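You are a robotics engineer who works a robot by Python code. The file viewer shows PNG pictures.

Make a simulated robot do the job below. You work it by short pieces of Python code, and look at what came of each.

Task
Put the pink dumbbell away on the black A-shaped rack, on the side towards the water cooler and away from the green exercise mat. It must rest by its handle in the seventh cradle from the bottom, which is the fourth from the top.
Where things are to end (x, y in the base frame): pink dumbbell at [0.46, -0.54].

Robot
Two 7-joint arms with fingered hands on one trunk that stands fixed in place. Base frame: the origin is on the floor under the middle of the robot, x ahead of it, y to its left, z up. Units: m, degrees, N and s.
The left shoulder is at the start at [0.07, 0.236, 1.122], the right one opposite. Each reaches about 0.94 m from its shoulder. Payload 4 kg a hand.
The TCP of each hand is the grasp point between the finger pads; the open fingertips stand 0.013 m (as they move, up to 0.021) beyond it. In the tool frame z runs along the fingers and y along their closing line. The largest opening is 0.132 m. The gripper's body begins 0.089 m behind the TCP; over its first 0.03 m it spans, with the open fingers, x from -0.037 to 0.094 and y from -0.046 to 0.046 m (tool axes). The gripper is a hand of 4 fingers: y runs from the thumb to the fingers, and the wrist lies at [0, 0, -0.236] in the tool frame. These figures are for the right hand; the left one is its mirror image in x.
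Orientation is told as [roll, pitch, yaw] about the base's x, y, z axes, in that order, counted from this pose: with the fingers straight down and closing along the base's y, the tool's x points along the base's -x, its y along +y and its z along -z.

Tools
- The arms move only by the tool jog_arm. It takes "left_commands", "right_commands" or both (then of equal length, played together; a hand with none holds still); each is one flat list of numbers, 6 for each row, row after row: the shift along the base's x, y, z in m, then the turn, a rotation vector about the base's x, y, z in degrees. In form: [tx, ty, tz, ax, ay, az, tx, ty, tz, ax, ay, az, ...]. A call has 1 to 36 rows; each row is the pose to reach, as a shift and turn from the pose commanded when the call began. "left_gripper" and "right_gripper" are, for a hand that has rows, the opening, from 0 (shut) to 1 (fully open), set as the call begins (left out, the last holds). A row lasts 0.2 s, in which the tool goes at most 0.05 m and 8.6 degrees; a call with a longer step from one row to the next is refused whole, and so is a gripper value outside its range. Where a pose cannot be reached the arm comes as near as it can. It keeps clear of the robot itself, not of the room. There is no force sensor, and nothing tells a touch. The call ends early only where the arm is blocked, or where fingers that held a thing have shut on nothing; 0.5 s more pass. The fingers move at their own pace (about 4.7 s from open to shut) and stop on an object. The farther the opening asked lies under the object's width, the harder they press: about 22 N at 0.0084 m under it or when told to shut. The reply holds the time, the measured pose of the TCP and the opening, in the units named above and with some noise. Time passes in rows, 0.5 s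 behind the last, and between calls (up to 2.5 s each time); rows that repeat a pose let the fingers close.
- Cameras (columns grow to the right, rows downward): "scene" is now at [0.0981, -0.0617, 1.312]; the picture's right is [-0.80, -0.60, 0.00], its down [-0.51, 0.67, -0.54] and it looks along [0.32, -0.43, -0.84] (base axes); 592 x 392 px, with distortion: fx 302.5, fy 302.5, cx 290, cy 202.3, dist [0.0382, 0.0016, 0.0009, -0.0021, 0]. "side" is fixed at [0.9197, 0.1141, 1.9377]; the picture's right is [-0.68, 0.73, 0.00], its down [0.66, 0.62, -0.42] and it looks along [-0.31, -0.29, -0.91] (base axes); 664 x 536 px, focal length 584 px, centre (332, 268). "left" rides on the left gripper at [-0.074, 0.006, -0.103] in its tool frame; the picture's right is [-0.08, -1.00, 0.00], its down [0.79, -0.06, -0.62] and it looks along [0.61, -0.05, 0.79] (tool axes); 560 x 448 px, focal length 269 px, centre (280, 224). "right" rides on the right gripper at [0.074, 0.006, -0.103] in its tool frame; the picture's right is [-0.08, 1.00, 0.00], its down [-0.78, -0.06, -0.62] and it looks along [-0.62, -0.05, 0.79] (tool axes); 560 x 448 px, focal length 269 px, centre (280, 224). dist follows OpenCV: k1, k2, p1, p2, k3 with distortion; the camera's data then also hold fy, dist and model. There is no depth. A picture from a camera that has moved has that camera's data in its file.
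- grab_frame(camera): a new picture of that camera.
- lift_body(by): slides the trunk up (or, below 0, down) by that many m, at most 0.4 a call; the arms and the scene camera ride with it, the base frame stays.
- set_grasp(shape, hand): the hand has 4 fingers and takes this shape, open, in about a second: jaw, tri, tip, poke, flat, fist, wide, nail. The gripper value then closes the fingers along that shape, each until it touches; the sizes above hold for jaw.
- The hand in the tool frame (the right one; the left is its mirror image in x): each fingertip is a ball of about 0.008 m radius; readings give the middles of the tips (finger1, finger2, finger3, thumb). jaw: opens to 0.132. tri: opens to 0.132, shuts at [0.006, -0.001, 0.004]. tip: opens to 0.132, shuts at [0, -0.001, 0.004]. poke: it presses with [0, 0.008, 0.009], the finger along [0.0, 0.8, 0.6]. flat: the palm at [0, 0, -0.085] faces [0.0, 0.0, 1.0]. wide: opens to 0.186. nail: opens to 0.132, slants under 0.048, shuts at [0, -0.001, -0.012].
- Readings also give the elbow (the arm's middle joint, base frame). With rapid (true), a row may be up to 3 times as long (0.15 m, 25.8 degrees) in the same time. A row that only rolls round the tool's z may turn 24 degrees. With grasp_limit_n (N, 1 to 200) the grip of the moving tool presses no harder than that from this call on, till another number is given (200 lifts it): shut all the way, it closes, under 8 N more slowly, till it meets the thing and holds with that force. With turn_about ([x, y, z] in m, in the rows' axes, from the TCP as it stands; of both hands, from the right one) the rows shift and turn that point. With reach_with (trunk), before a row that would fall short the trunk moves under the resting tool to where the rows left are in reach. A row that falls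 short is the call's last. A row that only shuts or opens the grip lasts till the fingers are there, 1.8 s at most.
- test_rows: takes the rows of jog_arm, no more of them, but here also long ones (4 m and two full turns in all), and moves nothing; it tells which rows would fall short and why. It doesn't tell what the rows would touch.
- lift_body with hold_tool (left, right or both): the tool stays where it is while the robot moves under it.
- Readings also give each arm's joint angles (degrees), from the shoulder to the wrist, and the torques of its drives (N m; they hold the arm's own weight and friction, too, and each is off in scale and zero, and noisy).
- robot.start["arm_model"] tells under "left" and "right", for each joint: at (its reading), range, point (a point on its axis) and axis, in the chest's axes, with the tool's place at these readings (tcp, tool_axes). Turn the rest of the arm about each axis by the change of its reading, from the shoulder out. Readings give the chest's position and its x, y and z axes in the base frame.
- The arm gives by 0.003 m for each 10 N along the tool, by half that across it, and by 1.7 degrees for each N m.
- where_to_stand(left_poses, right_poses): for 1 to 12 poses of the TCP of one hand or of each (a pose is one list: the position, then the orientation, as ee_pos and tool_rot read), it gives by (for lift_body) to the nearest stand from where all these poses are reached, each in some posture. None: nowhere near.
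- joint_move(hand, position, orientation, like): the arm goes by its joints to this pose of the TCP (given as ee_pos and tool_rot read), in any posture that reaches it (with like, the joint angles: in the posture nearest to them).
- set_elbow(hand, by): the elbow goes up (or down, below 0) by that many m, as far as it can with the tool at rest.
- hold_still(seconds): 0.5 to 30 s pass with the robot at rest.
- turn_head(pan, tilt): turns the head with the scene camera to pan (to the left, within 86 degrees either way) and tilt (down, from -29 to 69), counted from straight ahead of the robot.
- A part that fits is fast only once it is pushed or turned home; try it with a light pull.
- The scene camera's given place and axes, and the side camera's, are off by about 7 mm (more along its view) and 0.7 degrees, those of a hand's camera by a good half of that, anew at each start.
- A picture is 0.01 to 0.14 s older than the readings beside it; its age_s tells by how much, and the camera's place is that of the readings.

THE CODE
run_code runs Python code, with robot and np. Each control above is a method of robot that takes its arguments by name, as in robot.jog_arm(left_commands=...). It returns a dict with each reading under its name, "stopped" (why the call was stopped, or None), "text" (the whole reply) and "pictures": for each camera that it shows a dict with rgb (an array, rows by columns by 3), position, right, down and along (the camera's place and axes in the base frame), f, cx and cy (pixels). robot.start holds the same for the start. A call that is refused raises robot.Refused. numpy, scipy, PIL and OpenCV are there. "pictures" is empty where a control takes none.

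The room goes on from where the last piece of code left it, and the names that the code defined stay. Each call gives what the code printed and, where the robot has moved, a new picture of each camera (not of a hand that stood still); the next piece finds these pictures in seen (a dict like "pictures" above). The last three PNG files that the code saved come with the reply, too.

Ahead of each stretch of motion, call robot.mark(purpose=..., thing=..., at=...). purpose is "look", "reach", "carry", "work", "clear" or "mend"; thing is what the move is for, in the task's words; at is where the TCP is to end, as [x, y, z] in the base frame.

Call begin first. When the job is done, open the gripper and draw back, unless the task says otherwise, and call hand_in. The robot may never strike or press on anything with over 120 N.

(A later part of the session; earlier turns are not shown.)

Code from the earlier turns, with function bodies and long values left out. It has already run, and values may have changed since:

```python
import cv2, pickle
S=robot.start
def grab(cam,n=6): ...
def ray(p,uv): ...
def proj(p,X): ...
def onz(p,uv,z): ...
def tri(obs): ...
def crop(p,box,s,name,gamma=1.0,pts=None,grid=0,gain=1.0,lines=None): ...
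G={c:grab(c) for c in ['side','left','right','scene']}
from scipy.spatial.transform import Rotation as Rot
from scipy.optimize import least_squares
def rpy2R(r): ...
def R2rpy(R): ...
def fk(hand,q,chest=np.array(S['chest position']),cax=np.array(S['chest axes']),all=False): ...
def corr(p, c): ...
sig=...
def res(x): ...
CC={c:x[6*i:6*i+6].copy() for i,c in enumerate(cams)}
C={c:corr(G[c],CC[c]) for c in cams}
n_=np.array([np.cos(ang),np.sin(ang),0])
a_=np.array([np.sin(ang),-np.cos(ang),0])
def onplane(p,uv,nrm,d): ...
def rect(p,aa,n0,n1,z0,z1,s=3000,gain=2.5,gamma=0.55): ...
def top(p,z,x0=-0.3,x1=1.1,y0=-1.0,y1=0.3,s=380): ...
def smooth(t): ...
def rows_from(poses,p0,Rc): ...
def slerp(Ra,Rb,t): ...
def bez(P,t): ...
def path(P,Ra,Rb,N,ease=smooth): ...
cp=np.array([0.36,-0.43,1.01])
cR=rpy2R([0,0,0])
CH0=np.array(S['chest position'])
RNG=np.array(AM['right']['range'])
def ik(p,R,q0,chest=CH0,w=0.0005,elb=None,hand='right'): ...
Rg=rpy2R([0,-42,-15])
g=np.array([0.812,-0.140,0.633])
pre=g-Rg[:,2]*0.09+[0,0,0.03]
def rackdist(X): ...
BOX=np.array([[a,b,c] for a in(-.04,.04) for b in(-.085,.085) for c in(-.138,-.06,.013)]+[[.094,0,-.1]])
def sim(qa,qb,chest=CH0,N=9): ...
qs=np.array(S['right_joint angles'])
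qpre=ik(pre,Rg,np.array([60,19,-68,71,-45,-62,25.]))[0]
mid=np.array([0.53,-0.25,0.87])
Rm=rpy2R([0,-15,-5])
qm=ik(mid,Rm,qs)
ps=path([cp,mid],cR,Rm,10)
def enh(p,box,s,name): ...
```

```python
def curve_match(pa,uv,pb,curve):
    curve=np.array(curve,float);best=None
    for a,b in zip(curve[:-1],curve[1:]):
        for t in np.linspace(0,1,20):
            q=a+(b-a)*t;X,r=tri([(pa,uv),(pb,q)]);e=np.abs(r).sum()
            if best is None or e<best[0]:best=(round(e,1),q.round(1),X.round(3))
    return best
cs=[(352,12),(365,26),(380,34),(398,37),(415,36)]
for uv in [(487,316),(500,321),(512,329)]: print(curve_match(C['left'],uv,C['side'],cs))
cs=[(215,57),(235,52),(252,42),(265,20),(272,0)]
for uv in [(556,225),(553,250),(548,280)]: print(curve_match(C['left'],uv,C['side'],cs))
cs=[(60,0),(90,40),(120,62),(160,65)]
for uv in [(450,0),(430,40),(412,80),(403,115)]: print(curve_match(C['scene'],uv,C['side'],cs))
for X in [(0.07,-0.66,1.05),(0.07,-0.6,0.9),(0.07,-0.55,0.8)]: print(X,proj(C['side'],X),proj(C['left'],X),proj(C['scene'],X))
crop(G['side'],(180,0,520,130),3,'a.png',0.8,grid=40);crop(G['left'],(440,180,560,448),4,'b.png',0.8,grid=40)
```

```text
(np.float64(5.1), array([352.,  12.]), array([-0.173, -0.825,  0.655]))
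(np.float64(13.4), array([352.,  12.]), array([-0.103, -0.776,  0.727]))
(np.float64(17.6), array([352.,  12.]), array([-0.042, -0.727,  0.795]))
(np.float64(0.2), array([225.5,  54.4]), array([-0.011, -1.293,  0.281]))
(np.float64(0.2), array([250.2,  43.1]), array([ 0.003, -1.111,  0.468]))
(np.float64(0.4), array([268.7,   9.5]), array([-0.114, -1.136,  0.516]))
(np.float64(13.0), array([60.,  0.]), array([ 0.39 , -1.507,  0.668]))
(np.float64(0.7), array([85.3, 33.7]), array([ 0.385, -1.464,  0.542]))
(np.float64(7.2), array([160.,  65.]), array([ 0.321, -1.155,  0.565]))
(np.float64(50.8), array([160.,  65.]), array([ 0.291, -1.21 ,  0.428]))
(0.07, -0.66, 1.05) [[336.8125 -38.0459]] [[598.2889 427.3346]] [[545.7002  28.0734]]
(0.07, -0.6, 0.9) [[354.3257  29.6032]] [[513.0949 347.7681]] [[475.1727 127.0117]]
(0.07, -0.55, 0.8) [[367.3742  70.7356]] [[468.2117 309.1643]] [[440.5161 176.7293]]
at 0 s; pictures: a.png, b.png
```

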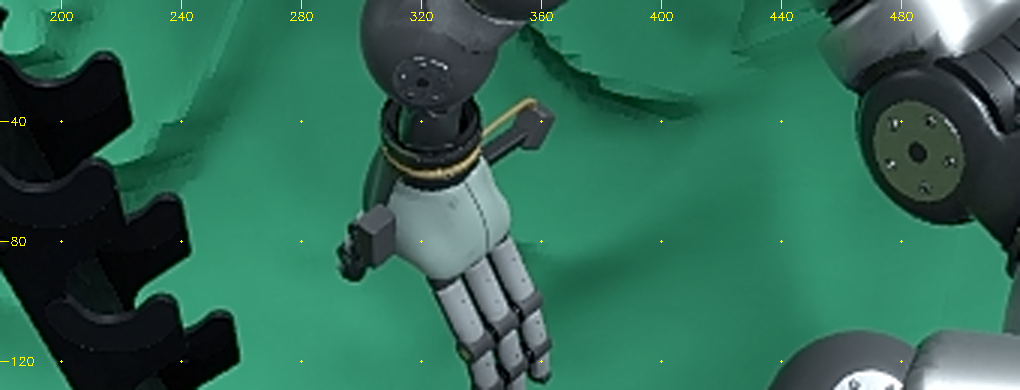

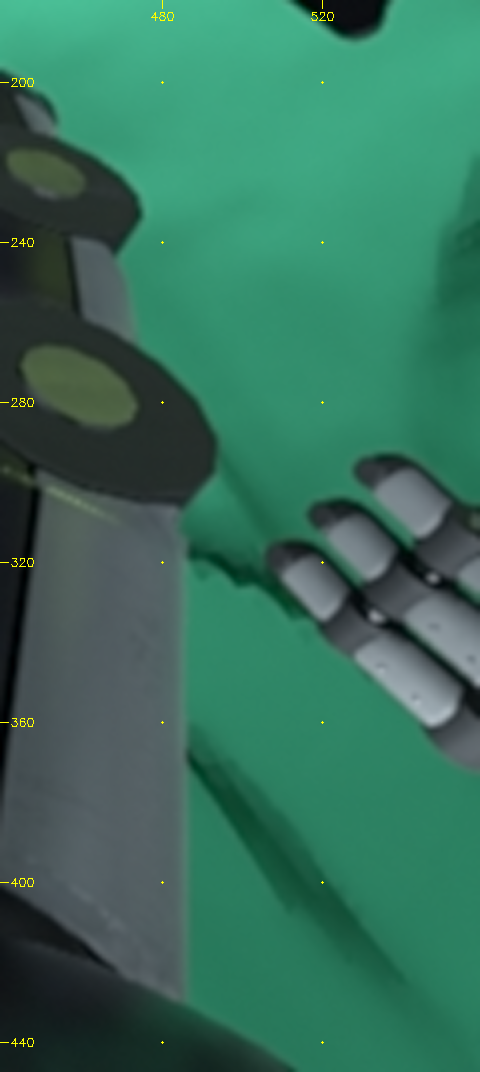

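```python
def f(q):
    r=[]
    for t in np.linspace(0.1,1,10):
        p,R,pts,_=fk('right',qs+(q-qs)*t,all=True)
        r.append(20*max(0,0.055+0.16*t-rackdist(BOX@R.T+p).min()))
        r.append(20*max(0,0.16-rackdist(pts[3:]).min()))
    r+=list(5*(p-np.array([0.49,-0.21,0.85])))
    r+=list(0.6*Rot.from_matrix(R@rpy2R([0,-25,-8]).T).as_rotvec())
    r.append(0.03*(q[1]-52));r.append(0.02*max(0,-76-q[4]))
    r+=list(0.001*(q-(qs+qpre)/2))
    return np.array(r)
s=least_squares(f,(qs+qpre)/2,bounds=(RNG[:,0],RNG[:,1]));qv=s.x;print(qv);sim(qs,qv)
pv,Rv=fk('right',qv);print(pv,R2rpy(Rv));sim(qv,qpre)
```

```text
[ -3.7195  55.7235  30.0414 144.     -84.      18.6822 108.1526]
0.0 [ 0.357 -0.427  1.012] [-0. -0.  0.] elb [ 0.08 -0.52  1.32] hand 0.053 arm 0.177
0.12 [ 0.36  -0.4    0.984] [ 6. -0. -5.] elb [ 0.09 -0.55  1.27] hand 0.067 arm 0.177
0.25 [ 0.362 -0.371  0.96 ] [ 12.   0. -10.] elb [ 0.09 -0.57  1.23] hand 0.087 arm 0.181
0.38 [ 0.362 -0.34   0.941] [ 18.   2. -16.] elb [ 0.1  -0.58  1.18] hand 0.110 arm 0.188
0.5 [ 0.363 -0.309  0.928] [ 24.   4. -22.] elb [ 0.1  -0.58  1.13] hand 0.128 arm 0.193
0.62 [ 0.363 -0.278  0.92 ] [ 30.   8. -28.] elb [ 0.1  -0.58  1.08] hand 0.150 arm 0.201
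0.75 [ 0.362 -0.249  0.916] [ 36.  14. -34.] elb [ 0.1  -0.57  1.03] hand 0.176 arm 0.210
0.88 [ 0.363 -0.221  0.917] [ 41.  20. -39.] elb [ 0.09 -0.55  0.98] hand 0.204 arm 0.221
1.0 [ 0.363 -0.196  0.922] [ 45.  28. -45.] elb [ 0.09 -0.53  0.94] hand 0.215 arm 0.233
[ 0.3631 -0.1963  0.9223] [ 44.9386  28.1952 -44.5916]
0.0 [ 0.363 -0.196  0.922] [ 45.  28. -45.] elb [ 0.09 -0.53  0.94] hand 0.215 arm 0.233
0.12 [ 0.436 -0.188  0.918] [ 53.  24. -43.] elb [ 0.11 -0.51  0.91] hand 0.192 arm 0.196
0.25 [ 0.504 -0.175  0.9  ] [ 57.  20. -43.] elb [ 0.15 -0.49  0.9 ] hand 0.170 arm 0.160
0.38 [ 0.564 -0.154  0.87 ] [ 57.  13. -45.] elb [ 0.19 -0.47  0.89] hand 0.179 arm 0.140
0.5 [ 0.615 -0.128  0.831] [ 54.   5. -45.] elb [ 0.23 -0.44  0.89] hand 0.211 arm 0.157
0.62 [ 0.655 -0.105  0.789] [ 47.  -5. -44.] elb [ 0.27 -0.41  0.89] hand 0.249 arm 0.198
0.75 [ 0.689 -0.092  0.751] [ 37. -17. -39.] elb [ 0.3  -0.38  0.91] hand 0.287 arm 0.194
0.88 [ 0.72  -0.098  0.728] [ 22. -30. -30.] elb [ 0.34 -0.35  0.93] hand 0.319 arm 0.195
1.0 [ 0.754 -0.124  0.73 ] [  0. -42. -15.] elb [ 0.37 -0.32  0.96] hand 0.330 arm 0.204
at 0 s; pictures: none, as the robot has not moved
```

```python
def f(q):
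    r=[];pp,Rp=fk('right',qs)
    for t in np.linspace(0.1,1,10):
        p,R,pts,_=fk('right',qs+(q-qs)*t,all=True)
        r.append(40*max(0,0.055+0.08*t-rackdist(BOX@R.T+p).min()))
        r.append(40*max(0,0.15-rackdist(pts[3:]).min()))
        r+=list(10*(p-pp))+list(2.5*Rot.from_matrix(R@Rp.T).as_rotvec());pp,Rp=p,R
    r+=list(10/np.sqrt(10)*(p-pre))+list(2.5/np.sqrt(10)*Rot.from_matrix(R@Rg.T).as_rotvec())
    r.append(0.1*max(0,q[1]-55));r.append(0.1*max(0,-79-q[4]));r.append(0.1*max(0,q[3]-135))
    return np.array(r)
s=least_squares(f,(qs+qpre)/2,bounds=(RNG[:,0],RNG[:,1]));qv=s.x;print(qv);sim(qs,qv)
pv,Rv=fk('right',qv);print(pv,R2rpy(Rv));sim(qv,qpre)
```

```text
[-13.7148  56.3502  37.5284 138.4577 -80.0571  17.3997  54.3324]
0.0 [ 0.357 -0.427  1.012] [-0. -0.  0.] elb [ 0.08 -0.52  1.32] hand 0.053 arm 0.177
0.12 [ 0.365 -0.399  0.984] [ 6. -1.  2.] elb [ 0.09 -0.55  1.28] hand 0.060 arm 0.174
0.25 [ 0.371 -0.37   0.961] [12. -3.  2.] elb [ 0.1  -0.57  1.23] hand 0.072 arm 0.175
0.38 [ 0.376 -0.341  0.943] [19. -5.  2.] elb [ 0.1  -0.58  1.18] hand 0.086 arm 0.178
0.5 [ 0.379 -0.314  0.93 ] [25. -7.  0.] elb [ 0.1  -0.58  1.13] hand 0.094 arm 0.179
0.62 [ 0.382 -0.289  0.921] [32. -9. -3.] elb [ 0.09 -0.58  1.08] hand 0.103 arm 0.182
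0.75 [ 0.384 -0.268  0.917] [ 39. -10.  -7.] elb [ 0.08 -0.57  1.03] hand 0.113 arm 0.187
0.88 [ 0.387 -0.251  0.915] [ 46. -10. -13.] elb [ 0.07 -0.56  0.99] hand 0.124 arm 0.193
1.0 [ 0.389 -0.239  0.915] [ 53.  -9. -19.] elb [ 0.05 -0.54  0.94] hand 0.136 arm 0.200
[ 0.3891 -0.2392  0.9154] [ 52.5207  -9.4373 -18.7298]
0.0 [ 0.389 -0.239  0.915] [ 53.  -9. -19.] elb [ 0.05 -0.54  0.94] hand 0.136 arm 0.200
0.12 [ 0.457 -0.237  0.899] [ 57. -10. -26.] elb [ 0.08 -0.52  0.92] hand 0.101 arm 0.166
0.25 [ 0.519 -0.224  0.872] [ 58. -10. -31.] elb [ 0.12 -0.49  0.89] hand 0.095 arm 0.136
0.38 [ 0.574 -0.199  0.836] [ 56. -11. -34.] elb [ 0.16 -0.47  0.88] hand 0.128 arm 0.115
0.5 [ 0.62  -0.165  0.797] [ 51. -12. -35.] elb [ 0.21 -0.44  0.88] hand 0.179 arm 0.129
0.62 [ 0.656 -0.131  0.76 ] [ 43. -16. -34.] elb [ 0.25 -0.41  0.88] hand 0.231 arm 0.182
0.75 [ 0.687 -0.108  0.731] [ 33. -23. -30.] elb [ 0.29 -0.38  0.9 ] hand 0.278 arm 0.198
0.88 [ 0.718 -0.105  0.717] [ 19. -32. -25.] elb [ 0.33 -0.35  0.93] hand 0.310 arm 0.197
1.0 [ 0.754 -0.124  0.73 ] [  0. -42. -15.] elb [ 0.37 -0.32  0.96] hand 0.330 arm 0.204
at 0 s; pictures: none, as the robot has not moved
```

```python
for qv in ([-15,62,30,135,-80,15,50],[0,62,15,136,-80,5,50],[10,62,5,136,-80,0,50],[15,62,-5,136,-80,-10,50],[20,62,-15,136,-80,-15,45]):
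    qv=np.array(qv,float);print(qv);sim(qs,qv,N=5)
```

```text
[-15.  62.  30. 135. -80.  15.  50.]
0.0 [ 0.357 -0.427  1.012] [-0. -0.  0.] elb [ 0.08 -0.52  1.32] hand 0.053 arm 0.177
0.25 [ 0.369 -0.382  0.955] [11. -2.  2.] elb [ 0.1  -0.56  1.24] hand 0.065 arm 0.169
0.5 [ 0.375 -0.332  0.912] [22. -5.  0.] elb [ 0.1  -0.58  1.15] hand 0.082 arm 0.169
0.75 [ 0.377 -0.286  0.884] [34. -7. -5.] elb [ 0.09 -0.58  1.05] hand 0.100 arm 0.174
1.0 [ 0.379 -0.25   0.868] [ 45.  -6. -14.] elb [ 0.06 -0.55  0.97] hand 0.123 arm 0.187
[  0.  62.  15. 136. -80.   5.  50.]
0.0 [ 0.357 -0.427  1.012] [-0. -0.  0.] elb [ 0.08 -0.52  1.32] hand 0.053 arm 0.177
0.25 [ 0.373 -0.394  0.954] [ 9. -4.  1.] elb [ 0.09 -0.56  1.24] hand 0.053 arm 0.166
0.5 [ 0.387 -0.346  0.908] [18. -8. -1.] elb [ 0.1  -0.58  1.15] hand 0.069 arm 0.168
0.75 [ 0.4   -0.289  0.878] [ 29. -12.  -5.] elb [ 0.1  -0.58  1.05] hand 0.093 arm 0.181
1.0 [ 0.412 -0.229  0.867] [ 41. -14. -12.] elb [ 0.1  -0.55  0.97] hand 0.123 arm 0.201
[ 10.  62.   5. 136. -80.   0.  50.]
0.0 [ 0.357 -0.427  1.012] [-0. -0.  0.] elb [ 0.08 -0.52  1.32] hand 0.053 arm 0.177
0.25 [ 0.374 -0.402  0.954] [ 8. -5.  0.] elb [ 0.09 -0.56  1.24] hand 0.047 arm 0.164
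0.5 [ 0.394 -0.355  0.907] [ 17. -10.  -1.] elb [ 0.1  -0.58  1.15] hand 0.058 arm 0.166
0.75 [ 0.414 -0.29   0.877] [ 27. -14.  -4.] elb [ 0.11 -0.58  1.05] hand 0.089 arm 0.182
1.0 [ 0.432 -0.215  0.87 ] [ 38. -18. -10.] elb [ 0.13 -0.54  0.97] hand 0.129 arm 0.208
[ 15.  62.  -5. 136. -80. -10.  50.]
0.0 [ 0.357 -0.427  1.012] [-0. -0.  0.] elb [ 0.08 -0.52  1.32] hand 0.053 arm 0.177
0.25 [ 0.375 -0.413  0.947] [ 6. -5. -1.] elb [ 0.09 -0.57  1.23] hand 0.038 arm 0.159
0.5 [ 0.398 -0.371  0.891] [ 13. -10.  -2.] elb [ 0.1  -0.58  1.14] hand 0.041 arm 0.160
0.75 [ 0.422 -0.303  0.853] [ 21. -16.  -5.] elb [ 0.12 -0.57  1.05] hand 0.079 arm 0.178
1.0 [ 0.443 -0.218  0.841] [ 31. -21.  -9.] elb [ 0.14 -0.54  0.97] hand 0.131 arm 0.212
[ 20.  62. -15. 136. -80. -15.  45.]
0.0 [ 0.357 -0.427  1.012] [-0. -0.  0.] elb [ 0.08 -0.52  1.32] hand 0.053 arm 0.177
0.25 [ 0.373 -0.421  0.941] [ 5. -5. -0.] elb [ 0.08 -0.57  1.23] hand 0.033 arm 0.156
0.5 [ 0.394 -0.379  0.876] [ 11. -10.  -0.] elb [ 0.1  -0.58  1.14] hand 0.035 arm 0.157
0.75 [ 0.417 -0.306  0.831] [ 17. -16.  -0.] elb [ 0.12 -0.57  1.05] hand 0.077 arm 0.180
1.0 [ 0.437 -0.21   0.815] [ 25. -22.  -1.] elb [ 0.16 -0.54  0.97] hand 0.143 arm 0.218
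at 0 s; pictures: none, as the robot has not moved
```

```python
qv=np.array([5,60,10,137,-81,3,52.]);sim(qs,qv,N=9)
pv,Rv=fk('right',qv)
robot.mark(purpose='reach',thing='pink dumbbell',at=[0.812,-0.140,0.035])
r=robot.joint_move(hand='right',position=[float(v) for v in pv],orientation=[float(v) for v in R2rpy(Rv)],like=[float(v) for v in qv])
print(r['text'])
cp,cR=pv.copy(),rpy2R(R2rpy(Rv))
pre=np.array([0.745,-0.122,0.745])
ps=path([cp,pre],cR,Rg,14)+path([pre,g],Rg,Rg,5)
print(robot.test_rows(right_commands=rows_from(ps,cp,cR))['text'])
```

```text
0.0 [ 0.357 -0.427  1.012] [-0. -0.  0.] elb [ 0.08 -0.52  1.32] hand 0.053 arm 0.177
0.12 [ 0.364 -0.414  0.981] [ 4. -2.  0.] elb [ 0.09 -0.55  1.28] hand 0.051 arm 0.169
0.25 [ 0.371 -0.396  0.952] [ 9. -4.  0.] elb [ 0.09 -0.57  1.23] hand 0.053 arm 0.166
0.38 [ 0.379 -0.373  0.926] [13. -6. -0.] elb [ 0.09 -0.58  1.19] hand 0.060 arm 0.166
0.5 [ 0.386 -0.345  0.904] [18. -8. -1.] elb [ 0.1  -0.58  1.14] hand 0.070 arm 0.170
0.62 [ 0.393 -0.314  0.886] [ 24. -10.  -3.] elb [ 0.1  -0.58  1.09] hand 0.085 arm 0.177
0.75 [ 0.4   -0.281  0.874] [ 29. -12.  -5.] elb [ 0.11 -0.57  1.04] hand 0.099 arm 0.186
0.88 [ 0.407 -0.245  0.868] [ 35. -13.  -8.] elb [ 0.11 -0.56  1.  ] hand 0.115 arm 0.198
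1.0 [ 0.413 -0.209  0.867] [ 41. -14. -11.] elb [ 0.12 -0.54  0.96] hand 0.137 arm 0.209
clock: 3.2
left_ee_pos: [0.56, -0.021, 1.101]
left_tool_rot: [0.1, 0.1, 0.0]
left_gripper_width: 0.1317
left_shape: jaw
left_fingertips: [[-0.0231, 0.0741, 0.0052], [0.0001, 0.0743, 0.0048], [0.0219, 0.0744, 0.0052], [-0.0003, -0.0756, 0.0044]]
left_joint angles: [138.4, -10.4, -126.7, 58.8, -83.4, 63.0, -123.9]
left_joint torques: [22.3, 6.74, 2.54, -4.69, -0.12, -0.08, -0.11]
left_elbow: [0.308, 0.1476, 1.363]
right_ee_pos: [0.4131, -0.2103, 0.8673]
right_tool_rot: [40.9, -13.8, -11.2]
right_gripper_width: 0.132
right_shape: jaw
right_fingertips: [[0.023, 0.0738, 0.0054], [0.0003, 0.0738, 0.0054], [-0.0231, 0.0732, 0.0049], [-0.0006, -0.0741, 0.0042]]
right_joint angles: [2.2, 68.6, 7.3, 138.2, -71.1, 4.3, 53.6]
right_joint torques: [6.29, 13.26, 7.31, 1.49, 1.46, 0.27, 0.29]
right_elbow: [0.109, -0.5597, 1.0]
trunk travel left (down, up): [-0.601, 0.339]
chest position: [0.0032, -0.0022, 1.1214]
chest axes: [[1.0, 0.0, -0.0028], [0.0, 1.0, 0.0019], [0.0028, -0.0019, 1.0]]
head pan, tilt: [-53.1, 57.4]
every row is in reach
right fingertips at the last pose, as now bent (base frame): [[0.818, -0.065, 0.614], [0.834, -0.069, 0.629], [0.851, -0.074, 0.645], [0.795, -0.213, 0.63]]
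at 3 s; pictures: scene, right, side
```

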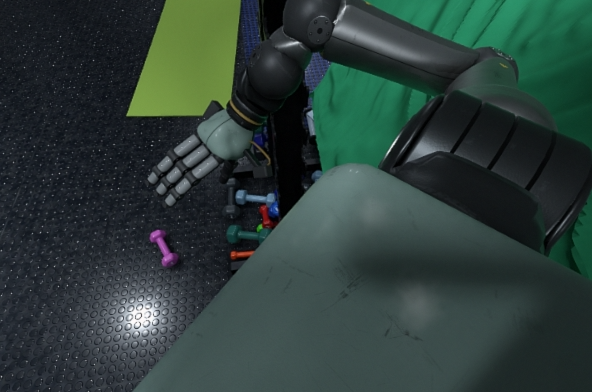

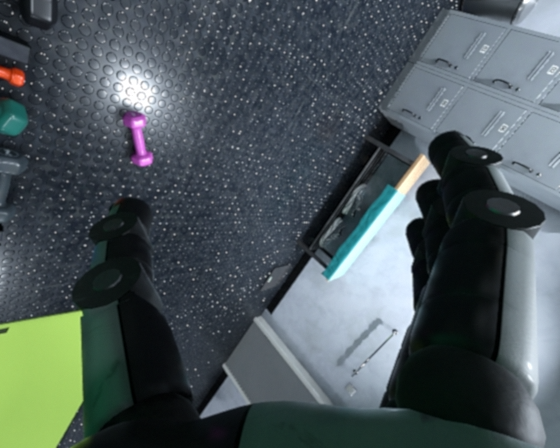

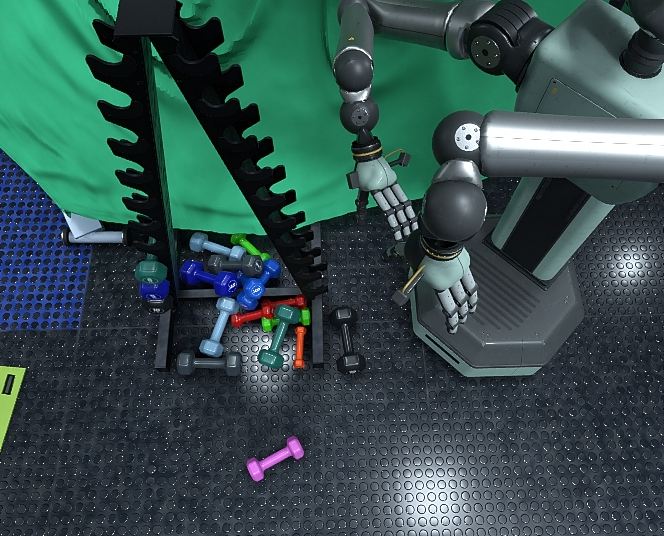

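```python
G1={c:grab(c,3) for c in ['right','side','scene']};ST1=r
def show(r,keys=('right_ee_pos','right_tool_rot','right_gripper_width','right_fingertips','right_joint angles','right_joint torques','right_elbow','trunk travel left (down, up)','chest position')):
    print('stopped',r['stopped'],'t',r.get('clock'))
    for k in keys:print(' ',k,np.array(r[k]).tolist())
def go(ps,grip=None,**kw):
    global cp,cR,last
    a=dict(right_commands=rows_from(ps,cp,cR),**kw)
    if grip is not None:a['right_gripper']=float(grip)
    last=robot.jog_arm(**a);cp,cR=np.array(ps[-1][0]).copy(),ps[-1][1].copy();show(last);return last
go(path([cp,pre],cR,Rg,14),grip=0.80)
r=robot.lift_body(by=-0.4);show(r)
```

```text
stopped None t 6.5
  right_ee_pos [0.7453, -0.1224, 0.7459]
  right_tool_rot [0.1, -41.9, -15.2]
  right_gripper_width 0.1048
  right_fingertips [[0.0228, 0.061, 0.0058], [-0.0001, 0.0614, 0.0049], [-0.0227, 0.0611, 0.0054], [0.0003, -0.0627, 0.0045]]
  right_joint angles [65.9, 20.1, -73.5, 73.8, -58.2, -59.0, 42.8]
  right_joint torques [21.05, 0.33, 8.45, 3.79, 1.03, -0.36, 0.2]
  right_elbow [0.3794, -0.3245, 0.9945]
  trunk travel left (down, up) [-0.601, 0.339]
  chest position [0.0053, -0.0005, 1.1214]
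stopped None t 12.0
  right_ee_pos [0.7436, -0.1218, 0.3444]
  right_tool_rot [0.2, -41.9, -15.2]
  right_gripper_width 0.1048
  right_fingertips [[0.0228, 0.061, 0.0058], [-0.0001, 0.0614, 0.0049], [-0.0227, 0.0611, 0.0054], [0.0003, -0.0627, 0.0045]]
  right_joint angles [66.1, 20.1, -73.8, 73.5, -57.7, -58.7, 42.5]
  right_joint torques [20.81, -0.38, 7.94, 3.03, 1.08, -0.49, 0.2]
  right_elbow [0.3799, -0.325, 0.5932]
  trunk travel left (down, up) [-0.201, 0.739]
  chest position [0.0032, -0.0002, 0.7222]
at 12 s; pictures: scene, right, left, side
```

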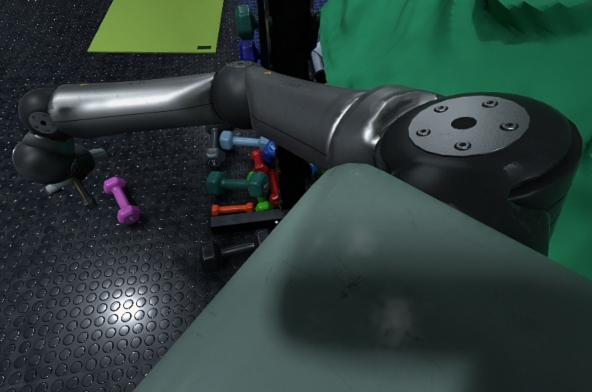

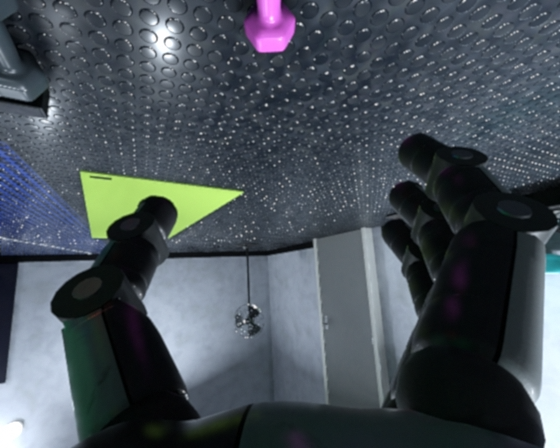

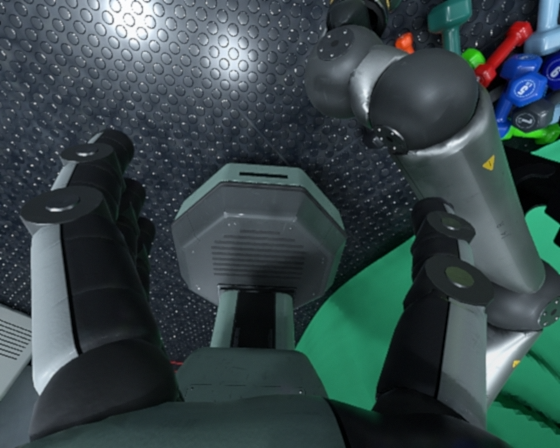

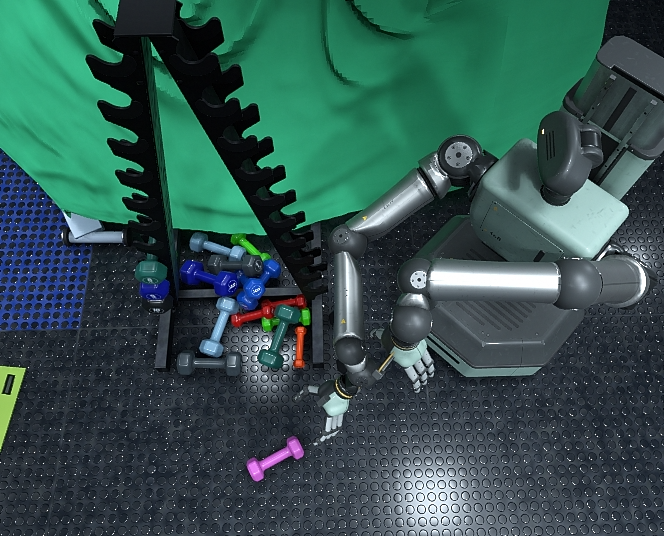

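```python
G2={c:grab(c,3) for c in ['right','side','scene','left']};ST2=r
r=robot.lift_body(by=-0.2);show(r)
cp=cp+[0,0,-0.6]
G3={c:grab(c,4) for c in ['right','side','scene','left']};ST3=r
crop(G3['right'],(200,0,360,160),6,'a.png',0.8,grid=10)
crop(G3['side'],(230,360,390,495),6,'b.png',0.8,grid=10)
```

```text
stopped None t 15.1
  right_ee_pos [0.744, -0.1208, 0.1454]
  right_tool_rot [0.2, -41.9, -15.2]
  right_gripper_width 0.1048
  right_fingertips [[0.0228, 0.061, 0.0058], [-0.0001, 0.0614, 0.0049], [-0.0227, 0.0611, 0.0054], [0.0003, -0.0627, 0.0045]]
  right_joint angles [66.2, 20.0, -73.9, 73.4, -57.8, -58.6, 42.6]
  right_joint torques [20.84, 0.19, 8.31, 2.77, 1.07, -0.38, 0.17]
  right_elbow [0.3825, -0.3266, 0.3957]
  trunk travel left (down, up) [-0.001, 0.939]
  chest position [0.0025, -0.001, 0.522]
at 15 s; pictures: scene, right, left, side, a.png, b.png
```

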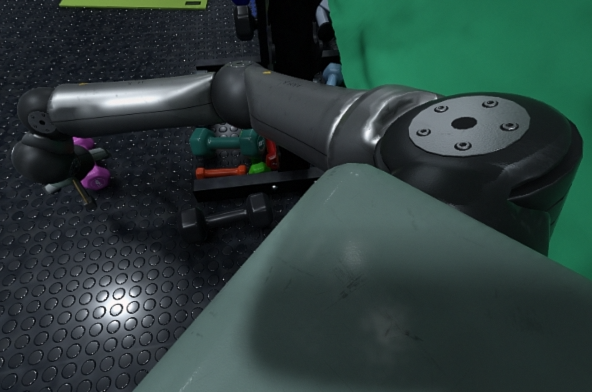

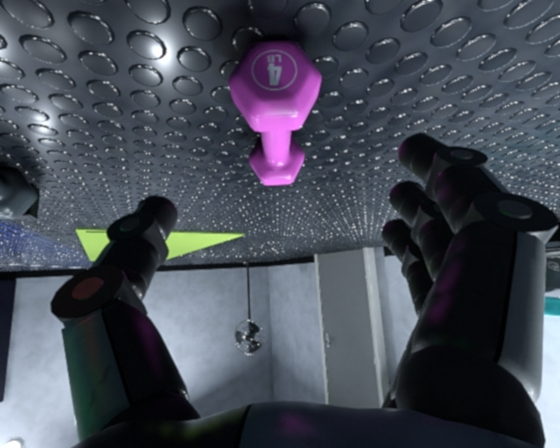

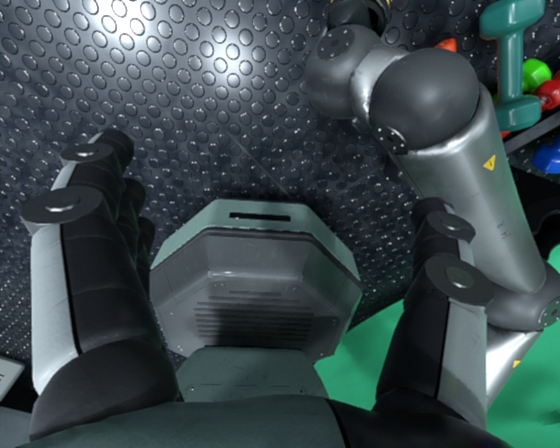

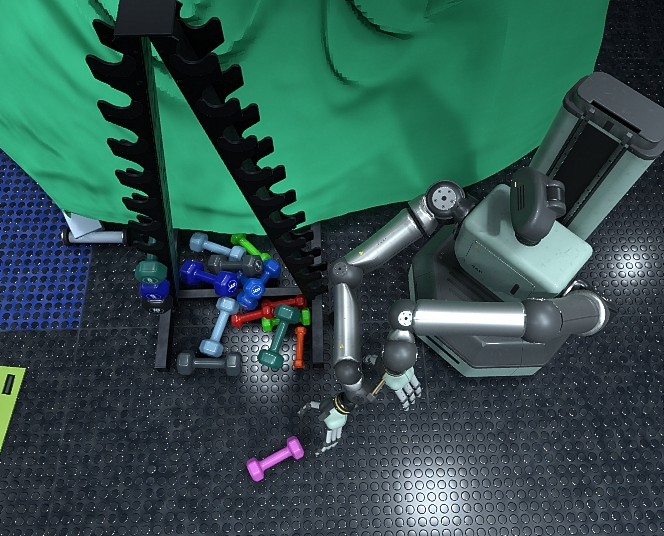

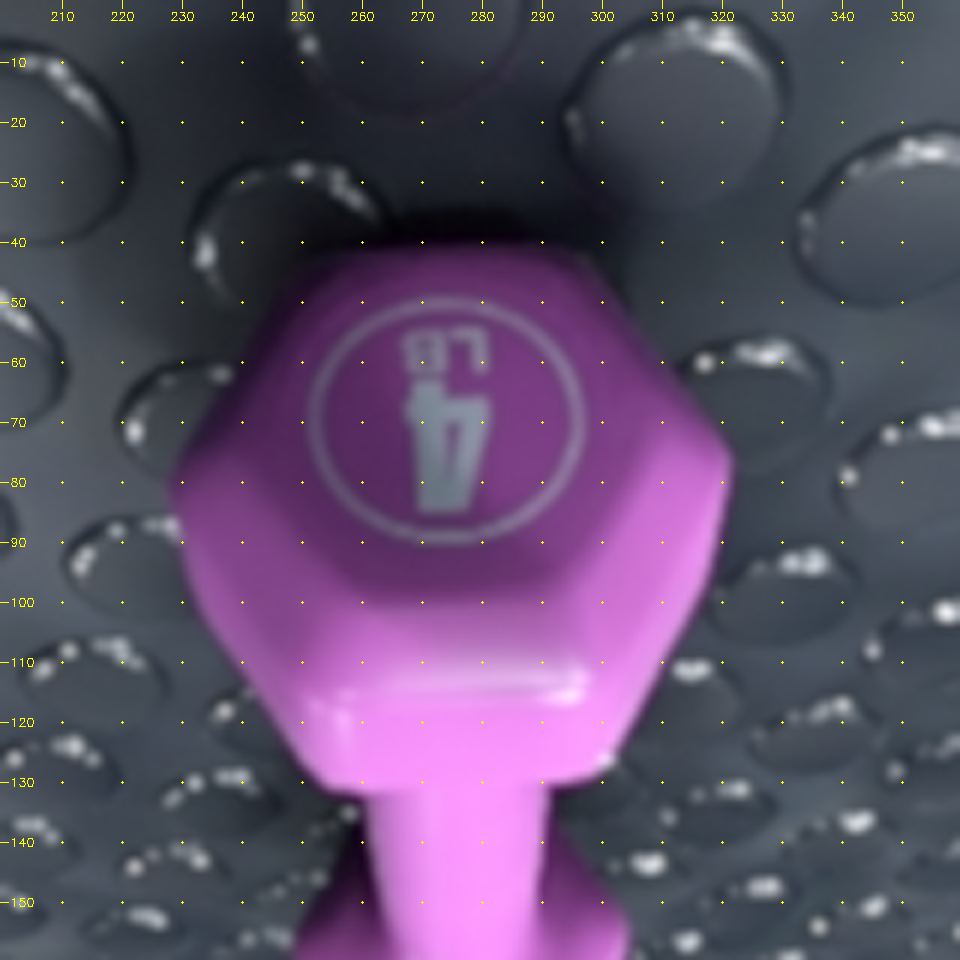

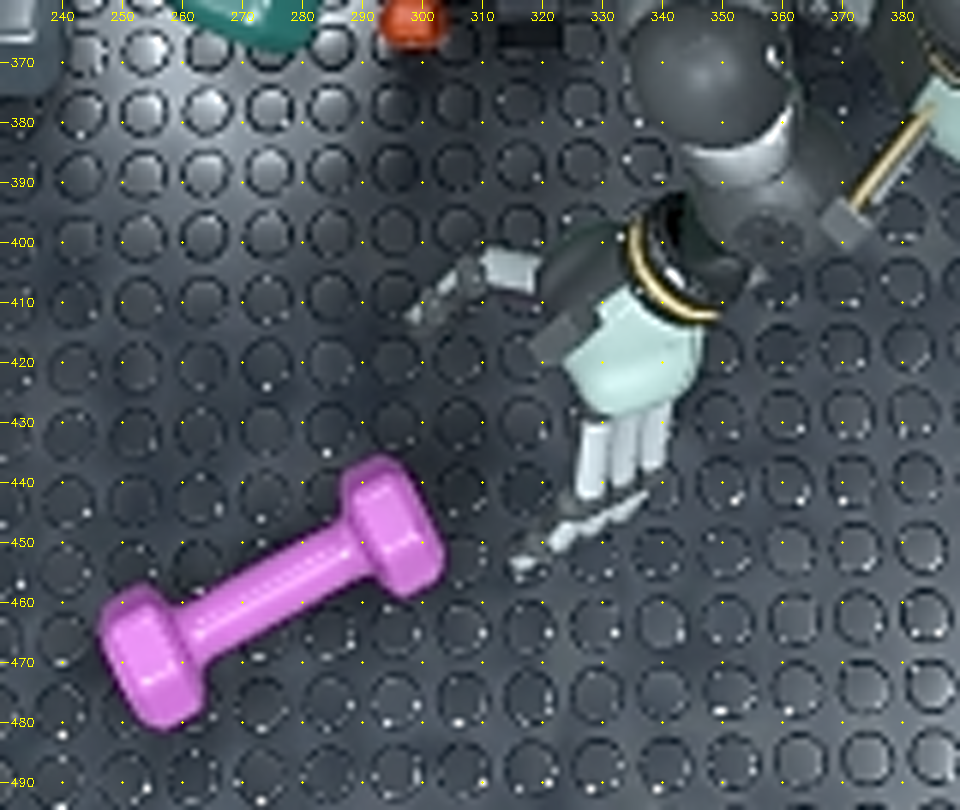

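```python
from scipy.spatial import ConvexHull
from scipy import ndimage as ndi
def pinkness(p):
    im=p['rgb'].astype(np.float32);return (im[...,0]+im[...,2])/2-im[...,1]
def pink_contour(p,minc=22,up=4,step=3,minarea=60):
    k=pinkness(p);ku=cv2.resize(k,None,fx=up,fy=up,interpolation=cv2.INTER_CUBIC)
    mx=cv2.resize(ndi.maximum_filter(cv2.GaussianBlur(k,(0,0),0.7),5),None,fx=up,fy=up,interpolation=cv2.INTER_LINEAR)
    m=((ku>0.5*mx)&(mx>minc)).astype(np.uint8)
    cs,_=cv2.findContours(m,cv2.RETR_EXTERNAL,cv2.CHAIN_APPROX_NONE)
    c=np.concatenate([c[:,0][::step*up] for c in cs if cv2.contourArea(c)>minarea*up*up]).astype(float)
    c=(c+0.5)/up-0.5;h,w=k.shape
    return c[(c[:,0]>1)&(c[:,1]>1)&(c[:,0]<w-2)&(c[:,1]<h-2)]
def db_parts(c,Rd,dim):
    Rc,hl,L,rh,ca,cr=dim   # corner radius, head length, handle length, handle radius, chamfer along, chamfer radial
    th=np.radians(np.array([[k*60-3,k*60+3] for k in range(6)]).ravel())
    ring=lambda s,r,th:np.stack([np.full_like(th,s),r*np.cos(th),r*np.sin(th)],1)
    parts=[]
    for sg in(-1,1):
        parts.append(np.vstack([ring(sg*L/2,Rc-cr,th),ring(sg*(L/2+ca),Rc,th),ring(sg*(L/2+hl-ca),Rc,th),ring(sg*(L/2+hl),Rc-cr,th)]))
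    t2=np.linspace(0,2*np.pi,32,endpoint=False)
    parts.append(np.vstack([ring(-L/2-.005,rh,t2),ring(L/2+.005,rh,t2)]))
    return [q@Rd.T+c for q in parts]
def hulls(p,parts):
    out=[]
    for q in parts:
        uv=proj(p,q);h=ConvexHull(uv);out.append((uv[np.r_[h.vertices,h.vertices[0]]],h.equations))
    return out
def sdist(H,pts): return np.min([np.max(pts@e[:,:2].T+e[:,2],1) for _,e in H],0)
views=[('right',G),('right',G1),('right',G2),('right',G3),('side',G),('scene',G),('scene',G2)]
cont=[pink_contour(g_[c]) for c,g_ in views];print([len(c) for c in cont])
def unpack(v):
    return np.array([v[0],v[1],v[3]*0.891+v[9]]),Rot.from_euler('z',v[2],degrees=True).as_matrix(),v[3:9]
def res(v):
    parts=db_parts(*unpack(v));cc={'right':v[10:16],'side':v[16:22],'scene':v[22:28]}
    r=[sdist(hulls(corr(g_[c],cc[c]),parts),k)/1.0 for (c,g_),k in zip(views,cont)]
    r+=[(cc[c]-CC[c])/(0.6*sig[c]) for c in cc]+[[v[9]/0.001]]
    return np.concatenate(r)
v0=np.r_[0.87,-0.16,-18.6,0.036,0.038,0.103,0.0145,0.007,0.007,0,CC['right'],CC['side'],CC['scene']]
s=least_squares(res,v0,loss='soft_l1',x_scale=np.r_[.01,.01,3,[.005]*7,np.tile([.005]*3+[.5]*3,3)]);v=s.x;print(v,np.std(s.fun))
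dc,dR,DIM=unpack(v);print(dc)
p=corr(G3['right'],v[10:16]);crop(p,(200,20,360,200),5,'a.png',0.8,pts=cont[3],lines=[(h,(0,255,0)) for h,_ in hulls(p,db_parts(dc,dR,DIM))])
p=corr(G['side'],v[16:22]);crop(p,(230,420,320,495),10,'b.png',0.8,pts=cont[4],lines=[(h,(0,255,0)) for h,_ in hulls(p,db_parts(dc,dR,DIM))])
```

```text
[383, 67, 103, 191, 529, 93, 147]
[  1.0506  -0.4914 -43.4746  -0.0717   0.2426   0.2374   0.0241   0.013
   0.3134   0.0182   0.0396   0.0747  -0.0704   2.7693  17.14     0.6094
   0.0073   0.0404   0.0203  -9.6781  -3.6919 -20.2853  -0.0212   0.0171
  -0.0602  -5.6308   0.0988   1.7265] 45.367601825588004
[ 1.0506 -0.4914 -0.0457]
Traceback (most recent call last):
  File "code20", line 42, in <module>
    p=corr(G3['right'],v[10:16]);crop(p,(200,20,360,200),5,'a.png',0.8,pts=cont[3],lines=[(h,(0,255,0)) for h,_ in hulls(p,db_parts(dc,dR,DIM))])
                                 ~~~~^^^^^^^^^^^^^^^^^^^^^^^^^^^^^^^^^^^^^^^^^^^^^^^^^^^^^^^^^^^^^^^^^^^^^^^^^^^^^^^^^^^^^^^^^^^^^^^^^^^^^^^^^^^^
  File "code2", line 53, in crop
    L=np.array([f(*q) for q in L],np.int32);cv2.polylines(c,[L],False,col,1,cv2.LINE_AA)
OverflowError: Python integer -320183387650 out of bounds for int32
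at 15 s; pictures: none, as the robot has not moved
```

```python
def pinkness(p):
    im=p['rgb'].astype(np.float32);return np.minimum(im[...,0],im[...,2])-im[...,1]
cont=[pink_contour(g_[c]) for c,g_ in views]
cont=[k[sdist(hulls(corr(g_[c],CC[c]),db_parts(*unpack(v0))),k)<15] for (c,g_),k in zip(views,cont)];print([len(c) for c in cont])
s=least_squares(res,v0,loss='soft_l1',x_scale=np.r_[.01,.01,3,[.005]*7,np.tile([.005]*3+[.5]*3,3)]);v=s.x;print(v,np.std(s.fun))
dc,dR,DIM=unpack(v);print(dc)
p=corr(G3['right'],v[10:16]);crop(p,(200,20,360,200),5,'a.png',0.8,pts=cont[3],lines=[(h,(0,255,0)) for h,_ in hulls(p,db_parts(dc,dR,DIM))])
p=corr(G['side'],v[16:22]);crop(p,(230,420,320,495),10,'b.png',0.8,pts=cont[4],lines=[(h,(0,255,0)) for h,_ in hulls(p,db_parts(dc,dR,DIM))])
```

```text
[33, 48, 46, 126, 49, 34, 45]
[  0.8702  -0.159  -18.1566   0.0349   0.0327   0.1069   0.015    0.0079
   0.0062   0.002    0.0005  -0.0009  -0.0027  -0.3311   0.25    -0.0938
   0.003    0.0001   0.0023  -0.0581   0.1357  -0.4079   0.0006   0.003
   0.0003  -0.9285   0.2384  -0.3101] 0.8016965530314661
[ 0.8702 -0.159   0.0331]
at 15 s; pictures: a.png, b.png
```

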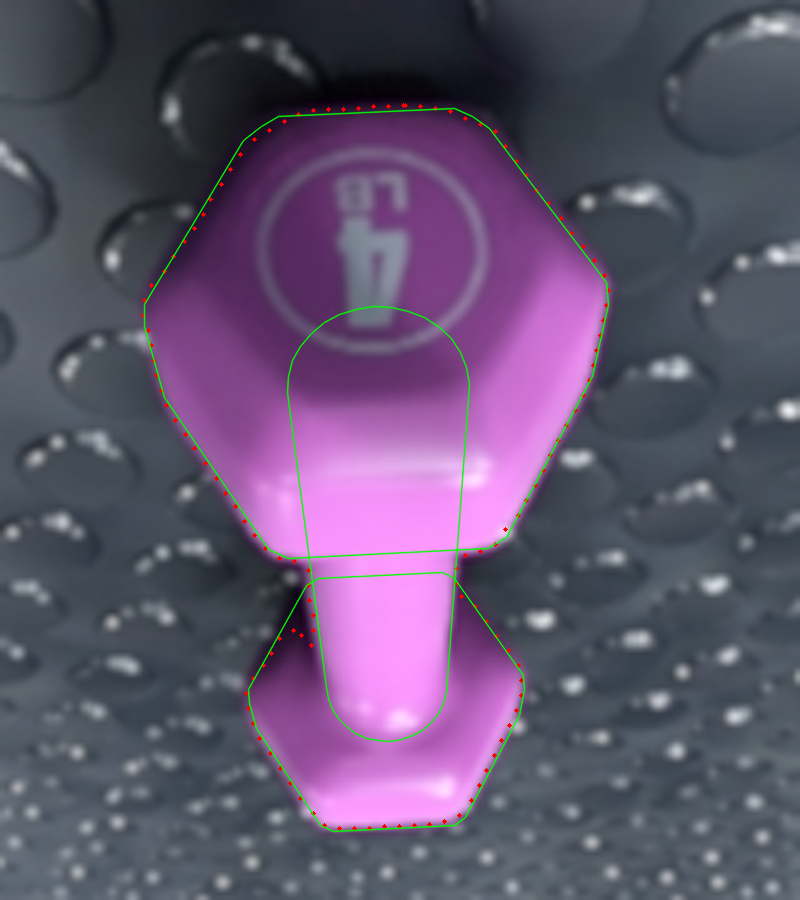

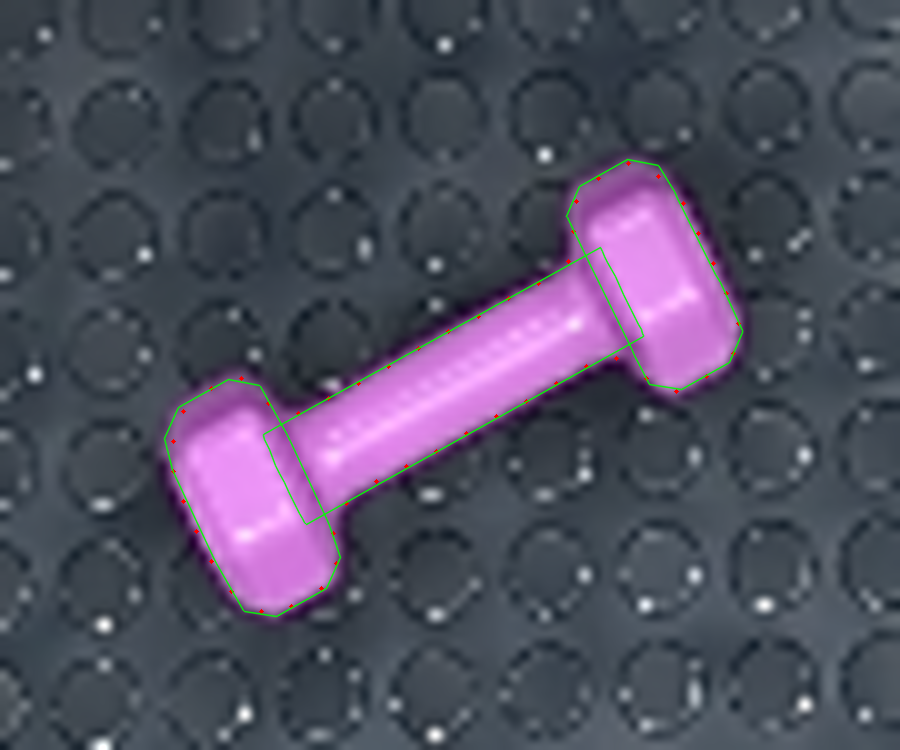

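```python
CC['right']=v[10:16].copy();CC['side']=v[16:22].copy();CC['scene']=v[22:28].copy()
u=dR[:,0];Rh=rpy2R([0,-42,-17])
gh=np.array([0.806,-0.138,0.035])
app=path([cp,gh-Rh[:,2]*0.055,gh],cR,Rh,8)
for D in (0.20,0.215,0.23):
    ge=gh-u*D
    drag=path([gh,gh-u*0.01+[0,0,0.006],ge+u*0.01+[0,0,0.006],ge],Rh,Rh,8)
    c2=np.r_[(dc-u*D)[:2],0.032];Rv=rpy2R([0,0,-18])
    over=path([ge,ge+[0,0,0.08],c2+[0,0,0.08],c2],Rh,Rv,10)
    print(D,c2,robot.test_rows(right_commands=rows_from(app+drag+over,cp,cR))['text'])
    print(ik(c2,Rv,np.array([66,5,-74,40,-58,-20,42.]),np.array(r['chest position'])),ik(ge,Rh,np.array([66,20,-74,73,-58,-58,42.]),np.array(r['chest position'])))
```

```text
0.2 [ 0.6801 -0.0967  0.032 ] every row is in reach
right fingertips at the last pose, as now bent (base frame): [[0.677, -0.031, 0.027], [0.699, -0.038, 0.027], [0.721, -0.045, 0.027], [0.661, -0.155, 0.028]]
(array([  78.9058,   -9.8221, -140.158 ,   20.8131,  -56.1269,   38.0824,
         65.7691]), np.float64(0.0004450098919864996), np.float64(0.08480173113529961), array([ 0.3973, -0.1553,  0.4334])) (array([ 53.5059,  19.5894, -82.6664,  85.3642, -51.4572, -72.7001,
        52.9571]), np.float64(1.3740370519669874e-05), np.float64(0.0028719781267681622), array([ 0.3432, -0.3215,  0.3246]))
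0.215 [ 0.6659 -0.092   0.032 ] every row is in reach
right fingertips at the last pose, as now bent (base frame): [[0.663, -0.027, 0.027], [0.685, -0.034, 0.027], [0.706, -0.041, 0.027], [0.647, -0.151, 0.028]]
(array([  76.8815,   -7.9241, -118.8009,   18.5597,  -67.7501,   20.2976,
         51.8831]), np.float64(0.0004858340024351306), np.float64(0.09433194315596975), array([ 0.3974, -0.1593,  0.4303])) (array([ 51.6246,  19.5301, -81.2041,  87.3656, -53.3157, -75.2417,
        54.1426]), np.float64(1.790072184459586e-05), np.float64(0.002510240250305574), array([ 0.3371, -0.3212,  0.3163]))
0.23 [ 0.6516 -0.0874  0.032 ] every row is in reach
right fingertips at the last pose, as now bent (base frame): [[0.648, -0.022, 0.027], [0.67, -0.029, 0.027], [0.692, -0.036, 0.027], [0.632, -0.146, 0.028]]
(array([ 71.1142,  -2.3795, -77.7435,  20.5277, -76.1053, -18.2852,
        36.6225]), np.float64(8.480074632177131e-05), np.float64(0.018378134166713505), array([ 0.3987, -0.1893,  0.4166])) (array([ 49.4367,  19.3999, -79.4829,  89.2948, -54.9376, -77.9331,
        54.8519]), np.float64(2.3220291169044612e-05), np.float64(0.002425543630481732), array([ 0.3298, -0.3206,  0.3069]))
at 15 s; pictures: scene, side
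```

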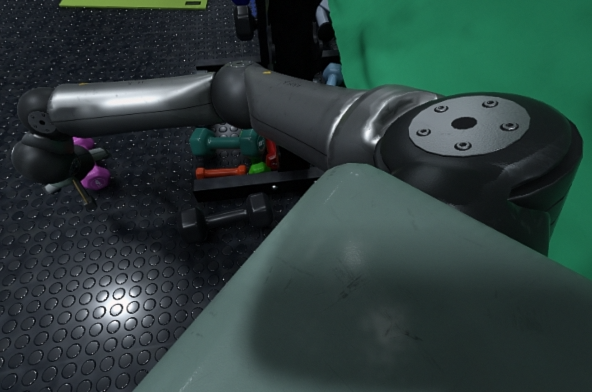

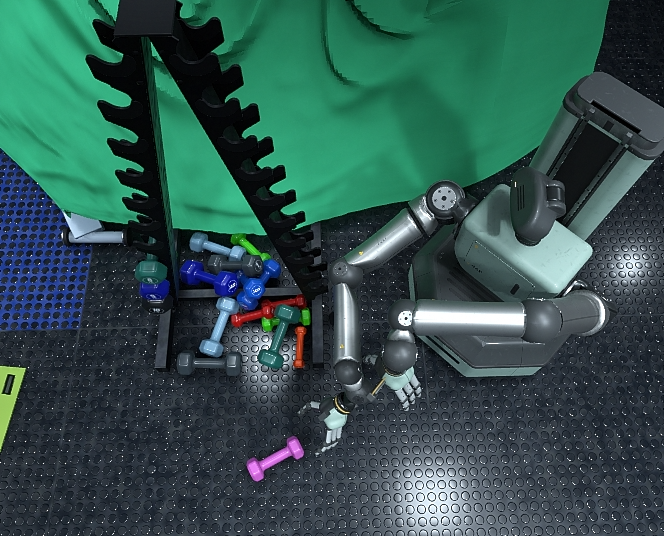

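```python
robot.mark(purpose='reach',thing='pink dumbbell',at=gh.tolist())
r=go(app,grip=0.72)
if r['stopped'] is None and np.linalg.norm(np.array(r['right_ee_pos'])-gh)<0.005:
    r=go([(gh,Rh)],grip=0.33)
G4={c:grab(c,3) for c in ['right','side']}
crop(G4['side'],(230,380,370,495),7,'b.png',0.7,grid=10)
```

```text
stopped None t 17.6
  right_ee_pos [0.8046, -0.1369, 0.0344]
  right_tool_rot [0.0, -42.1, -17.0]
  right_gripper_width 0.0932
  right_fingertips [[0.0229, 0.0555, 0.0059], [-0.0002, 0.0541, 0.0061], [-0.023, 0.055, 0.0063], [0.0002, -0.0574, 0.0029]]
  right_joint angles [64.2, 7.7, -85.9, 40.0, -30.5, -41.9, 25.1]
  right_joint torques [23.4, -1.35, 5.58, 2.22, 1.34, -0.2, 0.14]
  right_elbow [0.3881, -0.2496, 0.3732]
  trunk travel left (down, up) [-0.001, 0.939]
  chest position [0.0026, -0.0009, 0.5219]
stopped None t 19.5
  right_ee_pos [0.8049, -0.1394, 0.0344]
  right_tool_rot [-0.1, -42.1, -17.0]
  right_gripper_width 0.0586
  right_fingertips [[0.0232, 0.0302, 0.0039], [0.0002, 0.0391, 0.0047], [-0.0223, 0.025, 0.0035], [0.0004, -0.0433, 0.0038]]
  right_joint angles [64.2, 8.0, -86.0, 40.3, -30.7, -42.0, 25.1]
  right_joint torques [23.43, -3.51, 6.12, 3.93, 1.43, 0.31, 0.25]
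  right_elbow [0.3845, -0.2553, 0.3728]
  trunk travel left (down, up) [-0.001, 0.939]
  chest position [0.0026, -0.0009, 0.5219]
at 20 s; pictures: scene, right, side, b.png
```

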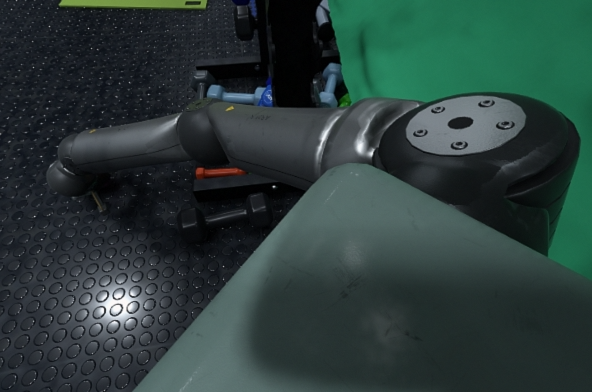

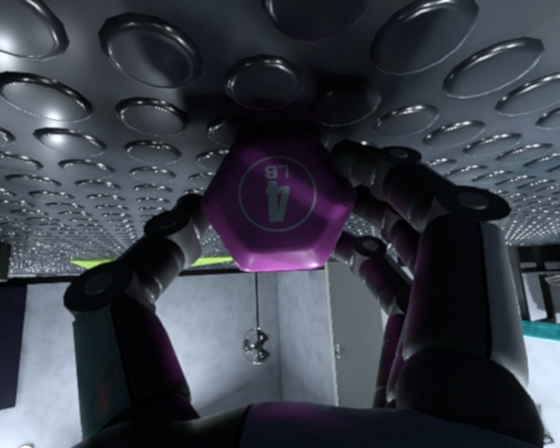

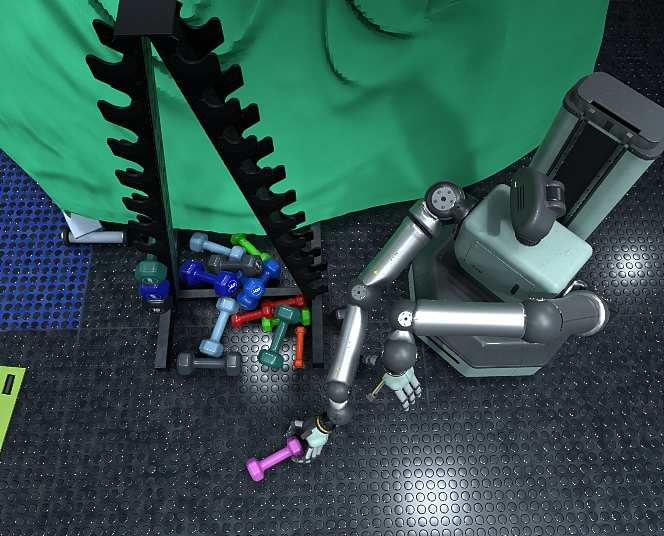

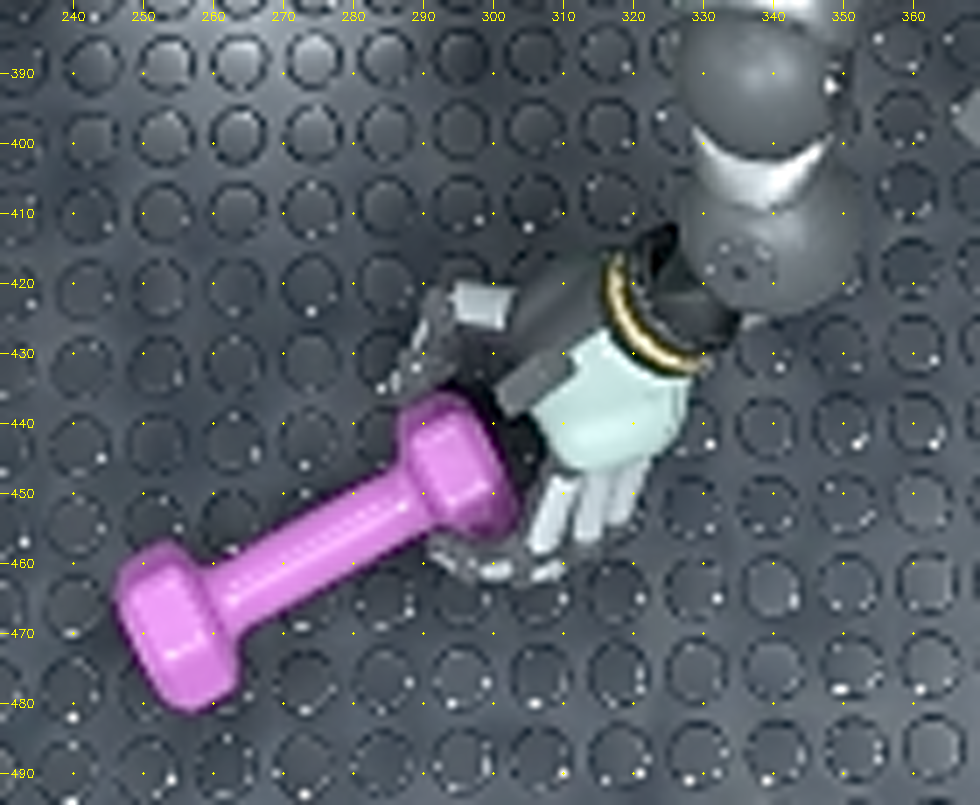

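```python
D=0.225;ge=gh-u*D
robot.mark(purpose='work',thing='pink dumbbell',at=ge.tolist())
r=go(path([gh,gh-u*0.06+[0,0,0.006],ge+u*0.06+[0,0,0.006],ge],Rh,Rh,14))
G5={c:grab(c,4) for c in ['right','side','left','scene']};ST5=r
crop(G5['side'],(280,340,420,470),7,'b.png',0.7,grid=10)
```

```text
stopped stopped in row 10 (right hand): the held thing left the tool; the commanded pose is now the measured one t 21.7
  right_ee_pos [0.6504, -0.0882, 0.0376]
  right_tool_rot [0.2, -42.2, -17.0]
  right_gripper_width 0.041
  right_fingertips [[0.023, 0.0289, 0.0061], [0.0001, 0.0283, 0.0052], [-0.0225, 0.0294, 0.004], [-0.0001, -0.0292, 0.0032]]
  right_joint angles [54.3, 20.3, -81.1, 82.0, -44.6, -69.7, 43.8]
  right_joint torques [17.54, -1.1, 8.27, 3.63, 0.79, -0.41, 0.13]
  right_elbow [0.3452, -0.3267, 0.328]
  trunk travel left (down, up) [-0.001, 0.939]
  chest position [0.0024, -0.0012, 0.5212]
at 22 s; pictures: scene, right, side, b.png
```

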